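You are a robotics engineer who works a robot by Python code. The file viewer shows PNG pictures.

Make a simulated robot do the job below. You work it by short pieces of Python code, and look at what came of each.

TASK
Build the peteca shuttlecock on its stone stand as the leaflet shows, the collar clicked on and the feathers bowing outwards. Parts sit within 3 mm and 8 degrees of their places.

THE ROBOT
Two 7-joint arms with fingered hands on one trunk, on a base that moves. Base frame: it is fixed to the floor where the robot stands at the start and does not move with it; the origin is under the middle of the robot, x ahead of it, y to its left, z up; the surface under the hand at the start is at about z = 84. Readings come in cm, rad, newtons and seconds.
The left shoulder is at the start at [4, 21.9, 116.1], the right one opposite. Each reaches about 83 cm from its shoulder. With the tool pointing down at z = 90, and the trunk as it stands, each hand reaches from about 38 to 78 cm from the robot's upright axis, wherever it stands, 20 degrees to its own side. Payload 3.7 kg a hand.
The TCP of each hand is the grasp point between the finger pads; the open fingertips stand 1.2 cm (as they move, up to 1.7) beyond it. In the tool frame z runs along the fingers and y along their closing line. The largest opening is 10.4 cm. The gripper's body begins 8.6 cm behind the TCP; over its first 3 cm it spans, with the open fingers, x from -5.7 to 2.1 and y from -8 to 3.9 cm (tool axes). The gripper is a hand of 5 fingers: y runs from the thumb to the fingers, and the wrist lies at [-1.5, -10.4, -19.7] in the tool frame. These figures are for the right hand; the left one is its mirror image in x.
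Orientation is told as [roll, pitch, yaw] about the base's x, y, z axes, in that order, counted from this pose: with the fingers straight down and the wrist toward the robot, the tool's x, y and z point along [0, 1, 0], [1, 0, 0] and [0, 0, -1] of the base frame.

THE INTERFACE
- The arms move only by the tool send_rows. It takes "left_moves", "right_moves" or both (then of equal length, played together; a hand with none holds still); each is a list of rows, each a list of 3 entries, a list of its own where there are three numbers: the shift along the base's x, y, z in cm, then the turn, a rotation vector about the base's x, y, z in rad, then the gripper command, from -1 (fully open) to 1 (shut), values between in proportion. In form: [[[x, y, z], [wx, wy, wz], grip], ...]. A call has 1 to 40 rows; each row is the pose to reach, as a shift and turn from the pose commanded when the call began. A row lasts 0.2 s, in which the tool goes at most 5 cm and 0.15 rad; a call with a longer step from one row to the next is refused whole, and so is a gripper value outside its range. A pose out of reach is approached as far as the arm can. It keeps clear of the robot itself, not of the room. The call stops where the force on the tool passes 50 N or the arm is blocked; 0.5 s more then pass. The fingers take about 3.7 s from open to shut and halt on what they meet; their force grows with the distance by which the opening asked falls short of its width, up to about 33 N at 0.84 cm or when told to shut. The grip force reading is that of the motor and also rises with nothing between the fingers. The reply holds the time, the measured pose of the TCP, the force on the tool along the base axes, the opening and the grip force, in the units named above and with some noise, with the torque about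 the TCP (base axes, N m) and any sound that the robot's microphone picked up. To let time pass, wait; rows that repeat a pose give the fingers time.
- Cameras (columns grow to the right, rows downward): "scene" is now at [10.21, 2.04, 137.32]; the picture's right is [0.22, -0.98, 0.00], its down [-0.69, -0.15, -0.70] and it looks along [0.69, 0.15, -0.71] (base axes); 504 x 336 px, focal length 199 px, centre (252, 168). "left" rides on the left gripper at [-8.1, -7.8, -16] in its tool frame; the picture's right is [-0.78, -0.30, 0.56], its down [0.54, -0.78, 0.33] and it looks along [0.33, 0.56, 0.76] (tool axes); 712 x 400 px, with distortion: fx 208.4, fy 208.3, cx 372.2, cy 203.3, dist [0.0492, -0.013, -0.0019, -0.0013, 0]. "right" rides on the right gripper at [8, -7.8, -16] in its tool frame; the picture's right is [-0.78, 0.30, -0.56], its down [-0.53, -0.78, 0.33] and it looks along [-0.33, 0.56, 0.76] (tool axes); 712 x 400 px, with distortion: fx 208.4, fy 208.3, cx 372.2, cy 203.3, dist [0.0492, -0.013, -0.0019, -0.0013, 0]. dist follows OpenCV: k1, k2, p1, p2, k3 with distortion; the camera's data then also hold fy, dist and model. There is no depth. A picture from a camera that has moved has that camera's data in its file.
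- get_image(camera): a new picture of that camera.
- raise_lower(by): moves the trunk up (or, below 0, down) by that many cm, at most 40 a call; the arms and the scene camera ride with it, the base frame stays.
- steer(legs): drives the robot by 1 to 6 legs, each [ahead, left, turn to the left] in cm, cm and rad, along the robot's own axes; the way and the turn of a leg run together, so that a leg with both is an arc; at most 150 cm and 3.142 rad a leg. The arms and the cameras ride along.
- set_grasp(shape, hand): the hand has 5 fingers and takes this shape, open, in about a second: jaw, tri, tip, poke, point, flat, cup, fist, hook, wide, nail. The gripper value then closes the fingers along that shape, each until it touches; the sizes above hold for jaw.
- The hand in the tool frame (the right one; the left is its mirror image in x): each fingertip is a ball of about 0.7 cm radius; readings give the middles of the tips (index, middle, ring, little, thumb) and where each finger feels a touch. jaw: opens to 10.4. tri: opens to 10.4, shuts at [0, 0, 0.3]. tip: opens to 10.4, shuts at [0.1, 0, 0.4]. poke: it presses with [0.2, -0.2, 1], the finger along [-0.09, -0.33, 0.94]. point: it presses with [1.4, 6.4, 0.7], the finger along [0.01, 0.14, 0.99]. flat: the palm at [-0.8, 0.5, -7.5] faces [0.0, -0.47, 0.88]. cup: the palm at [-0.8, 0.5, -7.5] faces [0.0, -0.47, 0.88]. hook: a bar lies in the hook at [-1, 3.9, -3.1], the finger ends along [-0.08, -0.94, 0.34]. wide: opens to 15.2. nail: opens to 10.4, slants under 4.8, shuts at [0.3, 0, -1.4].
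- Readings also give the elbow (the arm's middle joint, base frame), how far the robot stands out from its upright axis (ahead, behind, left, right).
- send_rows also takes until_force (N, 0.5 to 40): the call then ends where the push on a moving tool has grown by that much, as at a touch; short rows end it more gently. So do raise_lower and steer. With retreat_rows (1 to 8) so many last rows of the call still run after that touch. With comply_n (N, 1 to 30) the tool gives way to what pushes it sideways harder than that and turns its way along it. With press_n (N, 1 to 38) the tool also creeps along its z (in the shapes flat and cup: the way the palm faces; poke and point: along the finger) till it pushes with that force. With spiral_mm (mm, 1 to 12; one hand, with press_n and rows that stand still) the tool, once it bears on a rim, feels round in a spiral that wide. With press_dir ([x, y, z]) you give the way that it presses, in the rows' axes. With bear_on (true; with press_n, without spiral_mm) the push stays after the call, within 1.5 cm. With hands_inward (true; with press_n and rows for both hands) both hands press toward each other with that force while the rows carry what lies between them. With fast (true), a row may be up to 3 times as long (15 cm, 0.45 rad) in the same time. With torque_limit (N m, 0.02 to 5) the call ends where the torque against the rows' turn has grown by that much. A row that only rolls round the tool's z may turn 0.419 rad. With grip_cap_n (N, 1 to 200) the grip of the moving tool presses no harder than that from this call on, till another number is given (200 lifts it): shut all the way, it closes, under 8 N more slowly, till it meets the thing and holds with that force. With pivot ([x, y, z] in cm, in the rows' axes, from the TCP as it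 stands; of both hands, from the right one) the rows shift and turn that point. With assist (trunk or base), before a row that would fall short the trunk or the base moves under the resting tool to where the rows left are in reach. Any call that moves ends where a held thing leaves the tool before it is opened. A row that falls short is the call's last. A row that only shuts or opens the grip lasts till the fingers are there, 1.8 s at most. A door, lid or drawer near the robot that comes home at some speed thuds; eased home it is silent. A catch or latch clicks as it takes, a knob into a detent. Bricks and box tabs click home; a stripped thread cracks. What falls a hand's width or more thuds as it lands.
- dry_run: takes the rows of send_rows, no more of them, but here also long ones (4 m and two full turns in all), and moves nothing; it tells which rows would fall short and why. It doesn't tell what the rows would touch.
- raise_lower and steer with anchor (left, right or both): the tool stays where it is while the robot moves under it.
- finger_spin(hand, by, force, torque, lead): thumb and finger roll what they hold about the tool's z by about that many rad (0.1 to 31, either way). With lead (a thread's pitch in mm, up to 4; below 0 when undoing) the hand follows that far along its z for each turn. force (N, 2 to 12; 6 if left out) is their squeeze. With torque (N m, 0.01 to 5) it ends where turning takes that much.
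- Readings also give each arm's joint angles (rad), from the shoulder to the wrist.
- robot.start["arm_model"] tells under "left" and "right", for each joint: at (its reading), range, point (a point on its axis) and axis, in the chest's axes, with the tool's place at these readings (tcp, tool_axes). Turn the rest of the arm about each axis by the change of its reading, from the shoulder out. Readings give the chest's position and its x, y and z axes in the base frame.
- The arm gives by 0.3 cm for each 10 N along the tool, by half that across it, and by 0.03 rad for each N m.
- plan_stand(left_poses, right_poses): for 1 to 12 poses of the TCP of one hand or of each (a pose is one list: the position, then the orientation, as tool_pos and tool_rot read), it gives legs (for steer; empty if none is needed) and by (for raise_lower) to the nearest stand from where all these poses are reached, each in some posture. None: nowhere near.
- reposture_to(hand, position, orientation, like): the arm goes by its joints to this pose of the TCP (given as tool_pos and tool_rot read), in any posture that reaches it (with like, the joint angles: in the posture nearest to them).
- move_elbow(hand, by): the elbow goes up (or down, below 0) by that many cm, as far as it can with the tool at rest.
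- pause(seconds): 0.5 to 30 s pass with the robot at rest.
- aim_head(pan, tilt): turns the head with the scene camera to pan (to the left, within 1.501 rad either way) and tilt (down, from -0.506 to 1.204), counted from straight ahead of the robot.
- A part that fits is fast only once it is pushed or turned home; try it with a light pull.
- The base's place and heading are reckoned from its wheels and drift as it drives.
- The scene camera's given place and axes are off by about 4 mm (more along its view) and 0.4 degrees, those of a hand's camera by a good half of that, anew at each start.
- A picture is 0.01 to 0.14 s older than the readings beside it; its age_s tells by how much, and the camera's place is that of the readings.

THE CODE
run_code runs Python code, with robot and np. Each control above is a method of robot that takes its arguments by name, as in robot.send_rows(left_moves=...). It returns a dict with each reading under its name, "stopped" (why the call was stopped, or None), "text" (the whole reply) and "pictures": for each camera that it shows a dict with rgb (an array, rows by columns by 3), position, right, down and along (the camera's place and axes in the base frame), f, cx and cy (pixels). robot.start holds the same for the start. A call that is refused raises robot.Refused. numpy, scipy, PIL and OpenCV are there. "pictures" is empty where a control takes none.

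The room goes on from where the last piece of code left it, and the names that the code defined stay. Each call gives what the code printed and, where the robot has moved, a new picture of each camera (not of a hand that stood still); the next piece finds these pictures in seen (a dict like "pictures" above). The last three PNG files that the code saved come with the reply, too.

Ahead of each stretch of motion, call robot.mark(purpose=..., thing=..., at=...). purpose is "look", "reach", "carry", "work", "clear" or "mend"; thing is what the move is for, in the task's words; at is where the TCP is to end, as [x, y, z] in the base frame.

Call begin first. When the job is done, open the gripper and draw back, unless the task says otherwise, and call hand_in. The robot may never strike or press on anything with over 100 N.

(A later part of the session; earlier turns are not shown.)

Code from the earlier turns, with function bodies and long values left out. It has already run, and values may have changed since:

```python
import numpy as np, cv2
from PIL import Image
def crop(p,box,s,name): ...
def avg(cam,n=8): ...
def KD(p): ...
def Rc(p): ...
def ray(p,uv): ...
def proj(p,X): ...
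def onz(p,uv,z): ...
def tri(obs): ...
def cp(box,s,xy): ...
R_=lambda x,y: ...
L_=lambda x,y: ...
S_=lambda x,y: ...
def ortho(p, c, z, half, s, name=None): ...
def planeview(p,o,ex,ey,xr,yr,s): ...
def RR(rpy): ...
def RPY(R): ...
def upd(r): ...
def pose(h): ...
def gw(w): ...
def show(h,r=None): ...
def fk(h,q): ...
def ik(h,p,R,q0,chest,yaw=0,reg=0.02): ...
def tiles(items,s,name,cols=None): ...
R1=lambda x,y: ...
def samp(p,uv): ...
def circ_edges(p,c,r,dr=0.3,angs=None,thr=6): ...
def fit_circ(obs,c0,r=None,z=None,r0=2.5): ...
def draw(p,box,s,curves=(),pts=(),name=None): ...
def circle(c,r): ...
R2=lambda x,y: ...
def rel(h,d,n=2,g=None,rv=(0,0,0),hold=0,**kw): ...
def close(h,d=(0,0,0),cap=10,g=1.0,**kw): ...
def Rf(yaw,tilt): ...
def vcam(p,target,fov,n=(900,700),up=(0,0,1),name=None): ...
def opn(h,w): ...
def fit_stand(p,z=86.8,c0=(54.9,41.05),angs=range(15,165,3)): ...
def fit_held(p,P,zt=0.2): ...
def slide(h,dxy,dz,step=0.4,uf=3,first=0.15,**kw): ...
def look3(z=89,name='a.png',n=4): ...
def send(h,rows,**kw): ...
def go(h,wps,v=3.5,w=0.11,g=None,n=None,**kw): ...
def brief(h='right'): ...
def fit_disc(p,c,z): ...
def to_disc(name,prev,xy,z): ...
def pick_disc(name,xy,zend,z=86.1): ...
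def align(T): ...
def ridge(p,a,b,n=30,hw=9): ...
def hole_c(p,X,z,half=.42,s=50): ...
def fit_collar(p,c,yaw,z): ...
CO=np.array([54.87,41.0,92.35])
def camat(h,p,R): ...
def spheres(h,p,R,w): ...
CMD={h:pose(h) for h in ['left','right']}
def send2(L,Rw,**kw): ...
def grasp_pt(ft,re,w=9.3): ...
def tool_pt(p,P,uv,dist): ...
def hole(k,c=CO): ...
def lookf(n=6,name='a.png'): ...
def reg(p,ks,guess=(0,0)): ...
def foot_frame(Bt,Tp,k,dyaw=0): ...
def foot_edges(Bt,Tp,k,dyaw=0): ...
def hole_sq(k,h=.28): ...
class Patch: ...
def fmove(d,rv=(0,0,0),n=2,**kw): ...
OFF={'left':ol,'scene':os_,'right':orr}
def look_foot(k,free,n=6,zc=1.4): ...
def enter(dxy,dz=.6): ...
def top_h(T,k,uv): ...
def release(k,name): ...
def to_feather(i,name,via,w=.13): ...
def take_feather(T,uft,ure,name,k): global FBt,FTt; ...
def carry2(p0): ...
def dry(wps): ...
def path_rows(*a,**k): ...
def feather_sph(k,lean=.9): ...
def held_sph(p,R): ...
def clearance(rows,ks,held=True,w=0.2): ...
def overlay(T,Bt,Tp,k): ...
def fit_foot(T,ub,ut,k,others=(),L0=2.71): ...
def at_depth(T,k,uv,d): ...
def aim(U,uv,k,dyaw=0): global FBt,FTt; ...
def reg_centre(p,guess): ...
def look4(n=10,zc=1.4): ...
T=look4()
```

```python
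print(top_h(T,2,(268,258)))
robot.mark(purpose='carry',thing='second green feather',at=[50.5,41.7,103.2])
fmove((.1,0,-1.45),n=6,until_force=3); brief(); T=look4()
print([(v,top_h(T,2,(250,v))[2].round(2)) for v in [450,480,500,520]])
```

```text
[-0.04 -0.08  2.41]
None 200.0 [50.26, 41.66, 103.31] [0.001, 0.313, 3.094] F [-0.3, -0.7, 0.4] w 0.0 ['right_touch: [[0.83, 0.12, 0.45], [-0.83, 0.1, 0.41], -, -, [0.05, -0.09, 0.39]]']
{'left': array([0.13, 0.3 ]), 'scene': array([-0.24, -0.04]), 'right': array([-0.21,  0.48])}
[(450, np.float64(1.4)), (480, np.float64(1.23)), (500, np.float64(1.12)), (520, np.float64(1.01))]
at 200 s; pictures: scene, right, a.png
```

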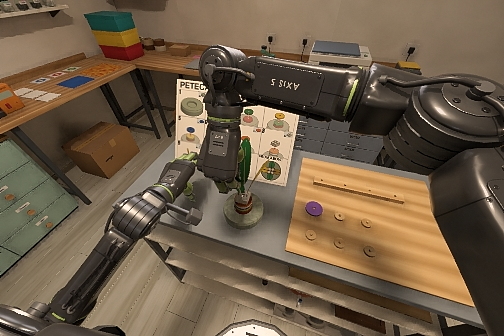

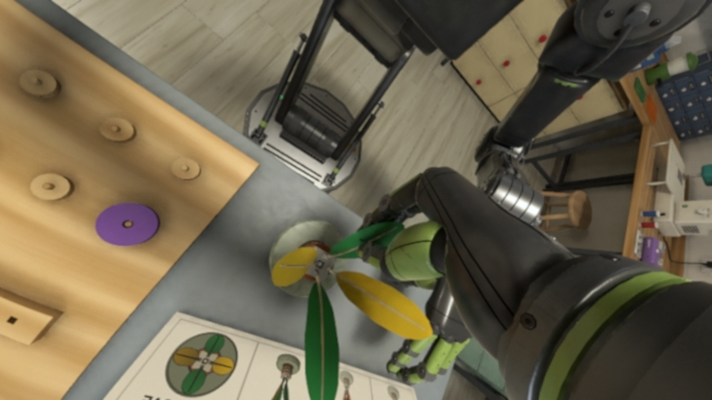

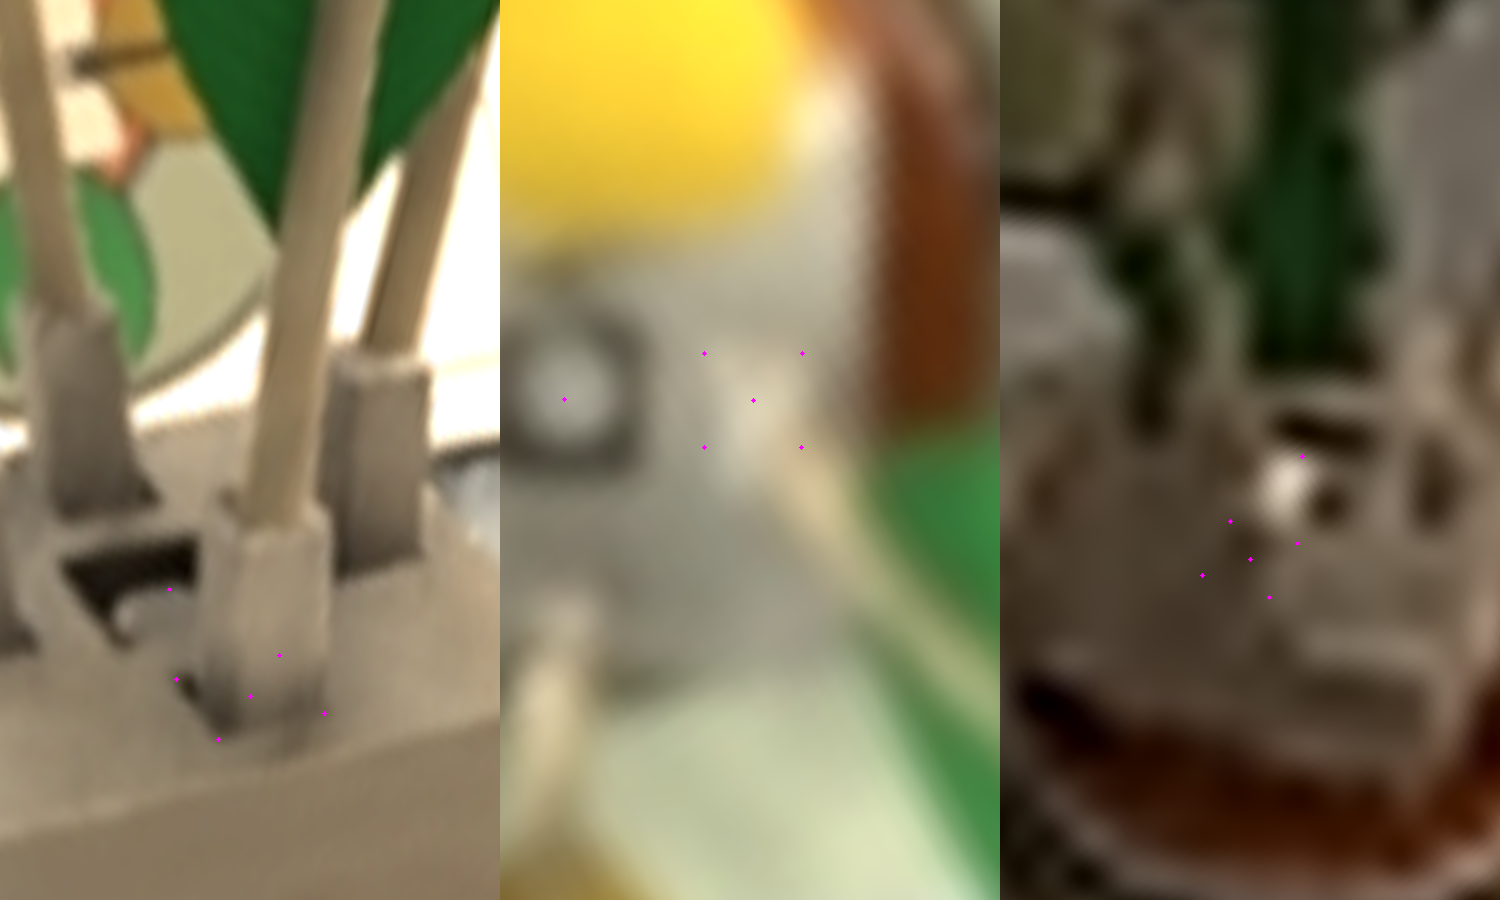

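```python
c=clearance([[[0,0,0],[0,0,0],0],[[-1.8,.15,3.4],[0,0,0],0],[[-3.6,.3,6.8],[0,0,0],0]],[-1,0,1],held=False,w=3.5);print(c)
if c[:,:2].min()>0.8: print(release(2,'second green feather'))
T={c:avg(c,8) for c in ['right','left','scene']};T['P']=pose('right');A30=T
Image.fromarray(np.hstack([vcam(T['left'],CO+[0,.3,-.7],34,(700,800))['rgb'],vcam(T['right'],CO+[0,0,9],50,(800,800),up=(1,0,0))['rgb']])).save('a.png')
```

```text
[[ 2.63  2.38 99.   99.  ]
 [ 4.64  4.23 99.   99.  ]
 [ 7.27  5.9  99.   99.  ]]
None 201.7 [50.27, 41.66, 103.29] [0.001, 0.313, 3.094] F [0.6, -0.5, -0.2] w 3.34 []
None 203.3 [46.73, 41.87, 110.02] [0.003, 0.316, 3.094] F [-1.5, 0.6, 0.4] w 3.24 []
True
at 203 s; pictures: scene, right, a.png
```

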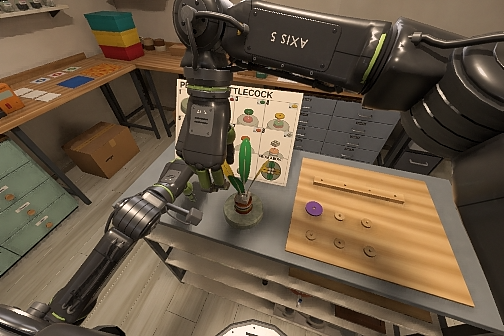

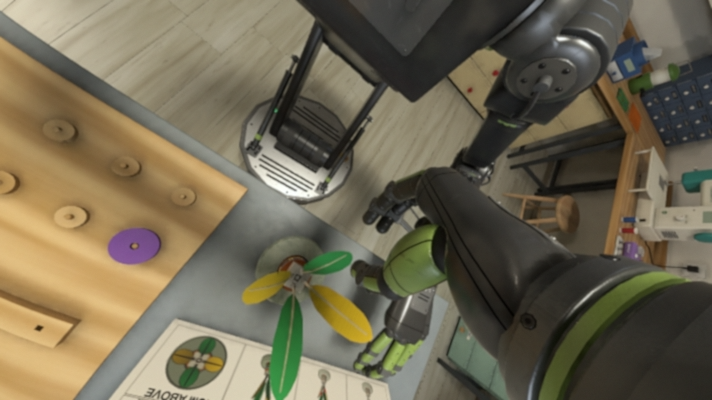

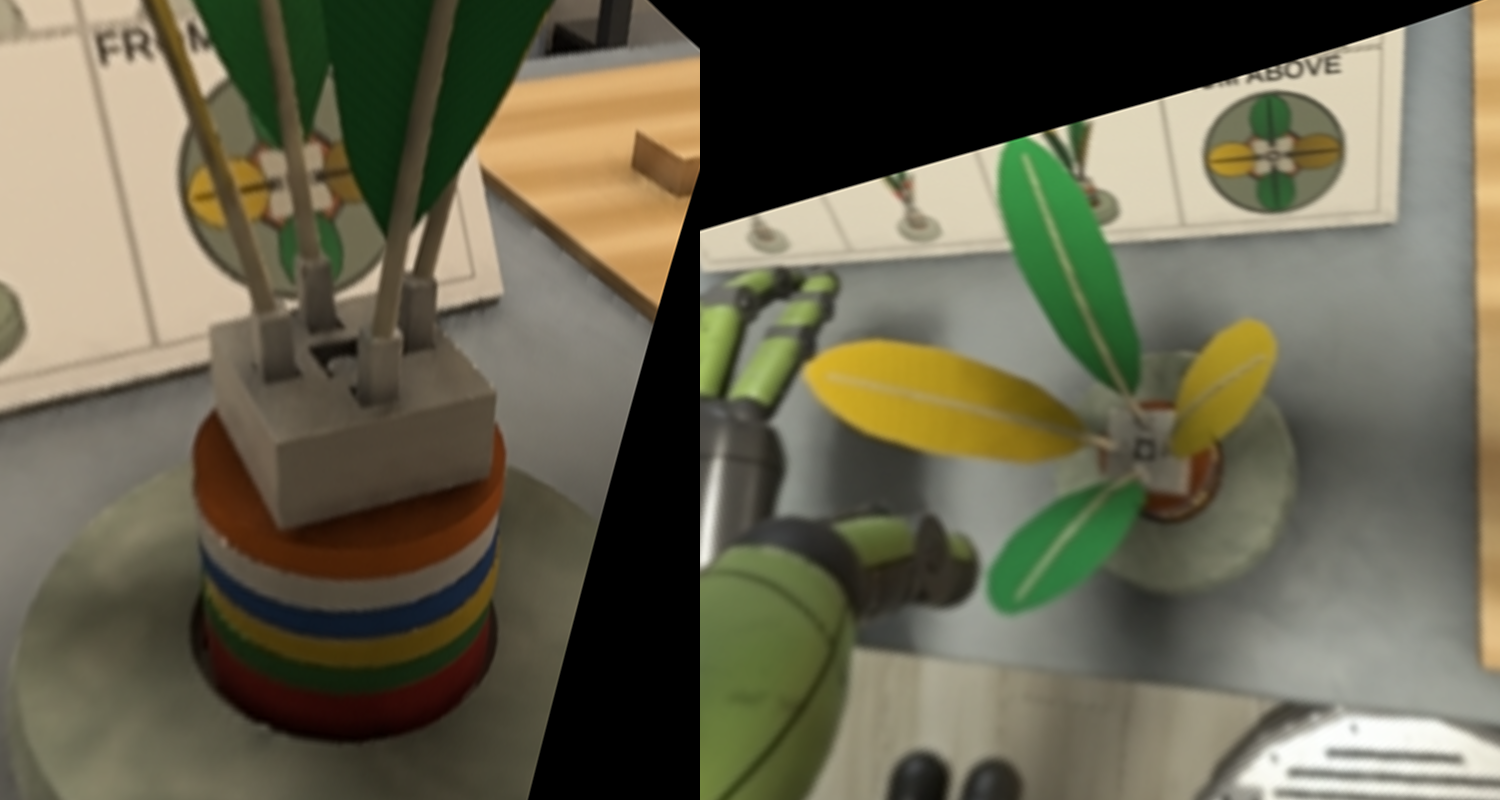

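```python
pr,o=reg_centre(T['right'],OFF['right']);print(o)
v=vcam(T['right'],CO+[0,0,9],50,(800,800),up=(1,0,0));v['position']=pr['position']
for k,uv in {0:(325,157),1:(128,377),2:(320,593),3:(558,355)}.items():
    Bt=hole(k)-[0,0,1.6];d=ray(v,uv);oo=v['position']-Bt;L=np.hypot(4.42,13.6+2.71);b=oo@d;X=oo+(-b-np.sqrt(b*b-oo@oo+L*L))*d
    u=(hole(k)-CO)/1.08;t=np.cross([0,0,1],u);print(k,'radial',(X@u).round(2),'tang',(X@t).round(2),'lean deg',np.degrees(np.arctan2(X@u,X[2])-np.arctan2(4.42,16.31)).round(1),'side deg',np.degrees(X@t/L).round(1))
pl=dict(T['left']);pl['position']=pl['position']-np.r_[OFF['left'],0];pl['rgb']=np.clip(pl['rgb']*1.6,0,255).astype(np.uint8)
vl=vcam(pl,CO+[0,0,.6],12,(1400,1000));draw(vl,(0,0,1400,1000),1,pts=[x for k in range(4) for x in hole_sq(k)]+[x+[0,0,1.1] for k in range(4) for x in hole_sq(k,.22)],name='a.png')
```

```text
[-0.21  0.48]
0 radial 4.92 tang 0.66 lean deg 1.8 side deg 2.2
1 radial 4.86 tang 0.44 lean deg 1.6 side deg 1.5
2 radial 4.82 tang 0.42 lean deg 1.4 side deg 1.4
3 radial 4.96 tang 0.3 lean deg 1.9 side deg 1.0
at 203 s; pictures: a.png
```

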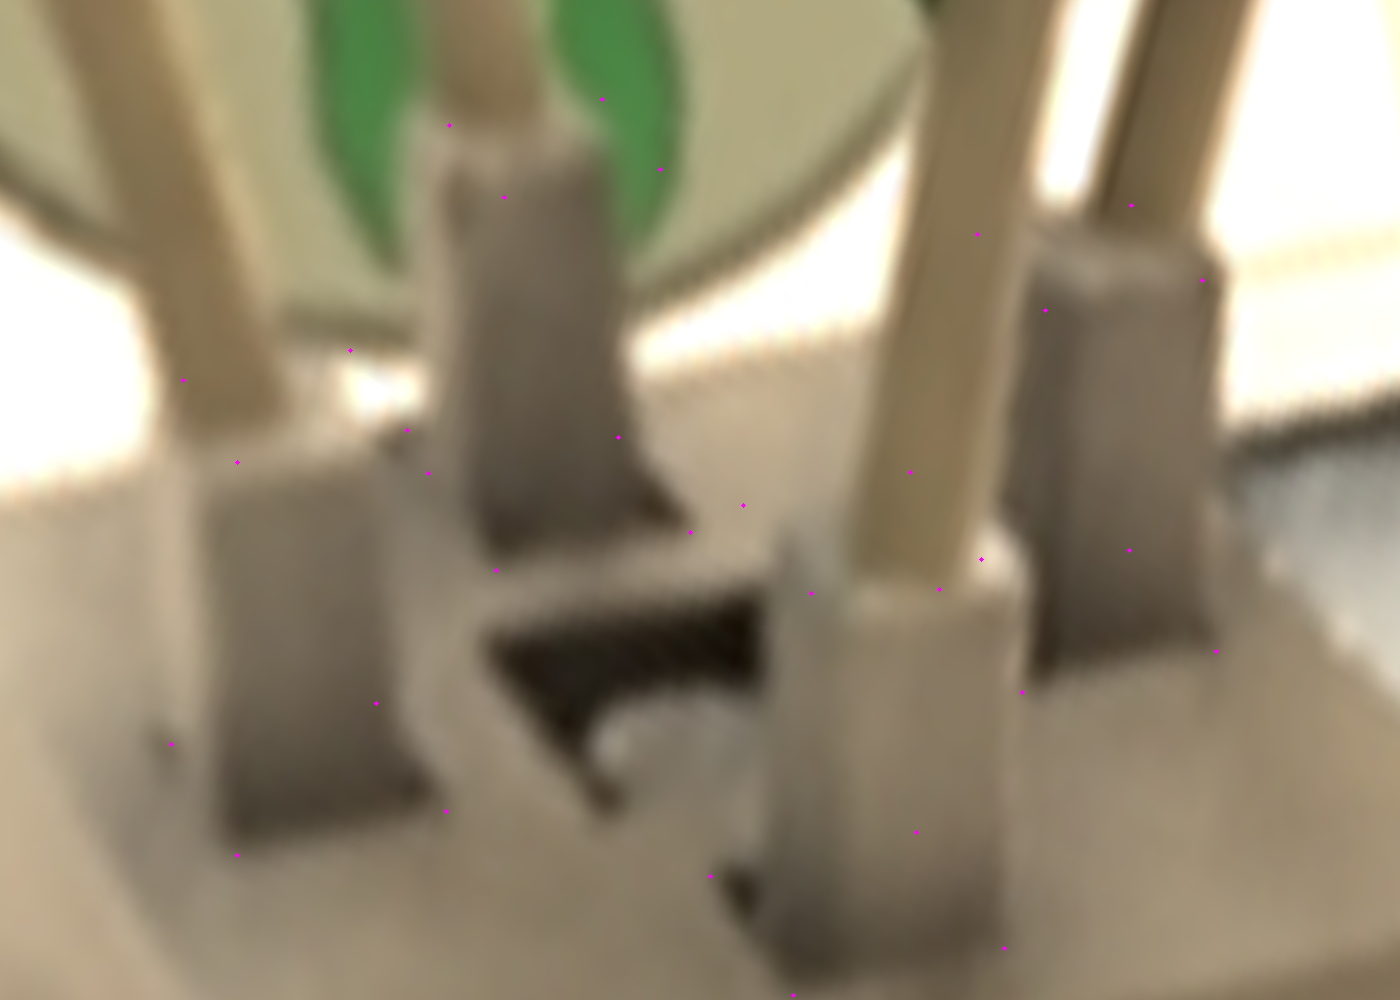

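```python
robot.mark(purpose='clear',thing='finished shuttlecock',at=[48,14,113])
Rw=path_rows('right',[((45.5,34,113),Rf(-2.95,.3)),((48,14,113),Rf(-1.9,.2))],v=3,w=.125,start=CMD['right'],g=-1)
L=path_rows('left',[((54,62,97),RR([0,-.55,0])),((51,71,106),RR([0,-.35,0]))],start=CMD['left'],n=len(Rw))
c=clearance(Rw,[0,1,2,3],held=False,w=10.4);print(c[:,:2].min(0))
d=robot.dry_run(left_moves=L,right_moves=Rw);print(d['text'][:300])
if d['text'].startswith('every row') and c[:,:2].min()>1: send2(L,Rw); brief(); brief('left')
T={c:avg(c,8) for c in ['right','left','scene']}
Image.fromarray(np.hstack([vcam(T['scene'],CO+[0,0,3],30,(700,800))['rgb'],vcam(T['left'],CO+[0,0,3],42,(700,800))['rgb']])).save('a.png')
```

```text
[4.92 5.48]
every row is in reach
left fingertips at the last pose, as now bent (base frame): [[56.5, 70.3, 107.8], [56.6, 72.0, 107.7], [56.5, 73.7, 108.1], [55.6, 75.2, 109.8], [45.5, 70.9, 103.8]]
right fingertips at the last pose, as now bent (base frame): [[48.2, 11.6, 112.1], [46.5, 12.2, 112.1], [45.5, 1
None 206.4 [47.95, 14.02, 113.07] [-0.004, 0.203, -1.901] F [-0.1, 0.5, -0.4] w 10.23 []
None 206.4 [50.76, 70.9, 105.99] [0.0, -0.354, -0.001] F [0.2, -0.4, 0.4] w 10.37 []
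at 206 s; pictures: scene, right, left, a.png
```

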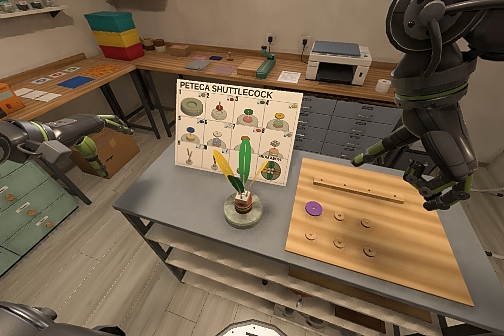

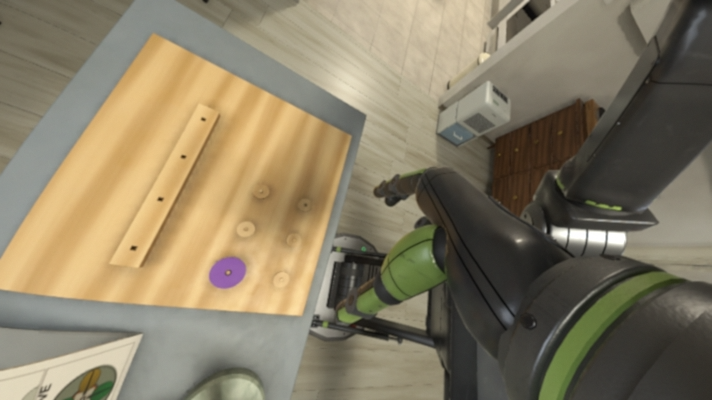

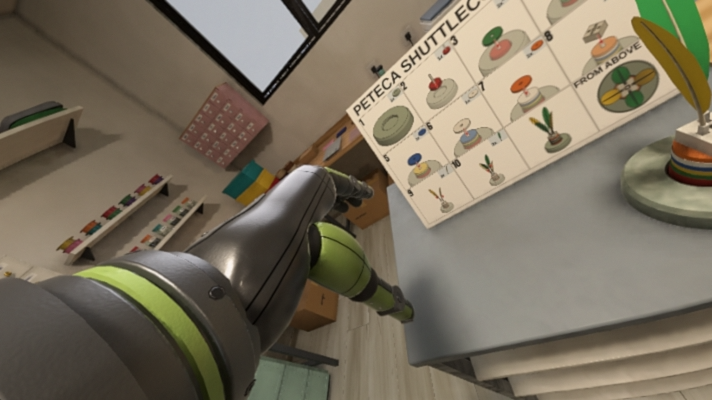

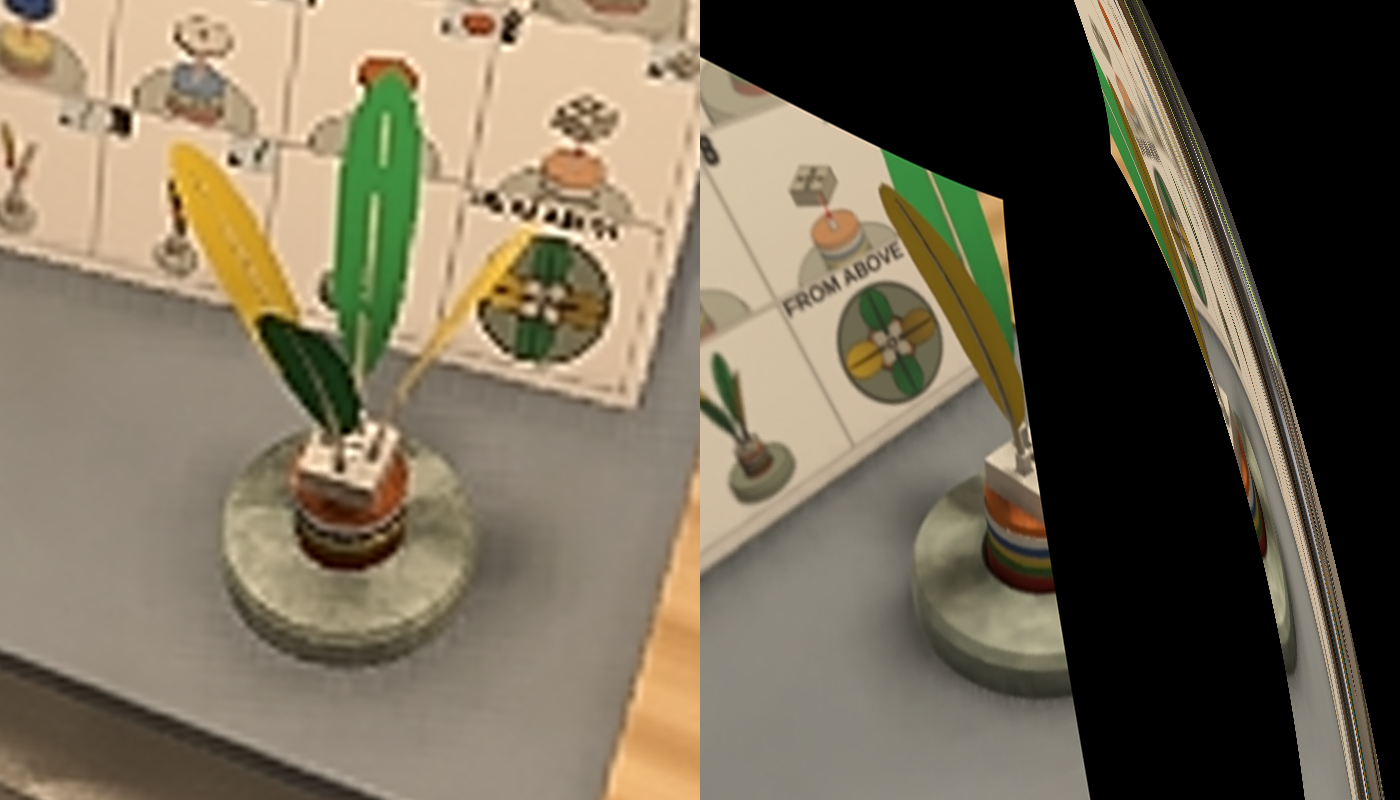

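Request:
hand_in()

```text
Handed in.
```

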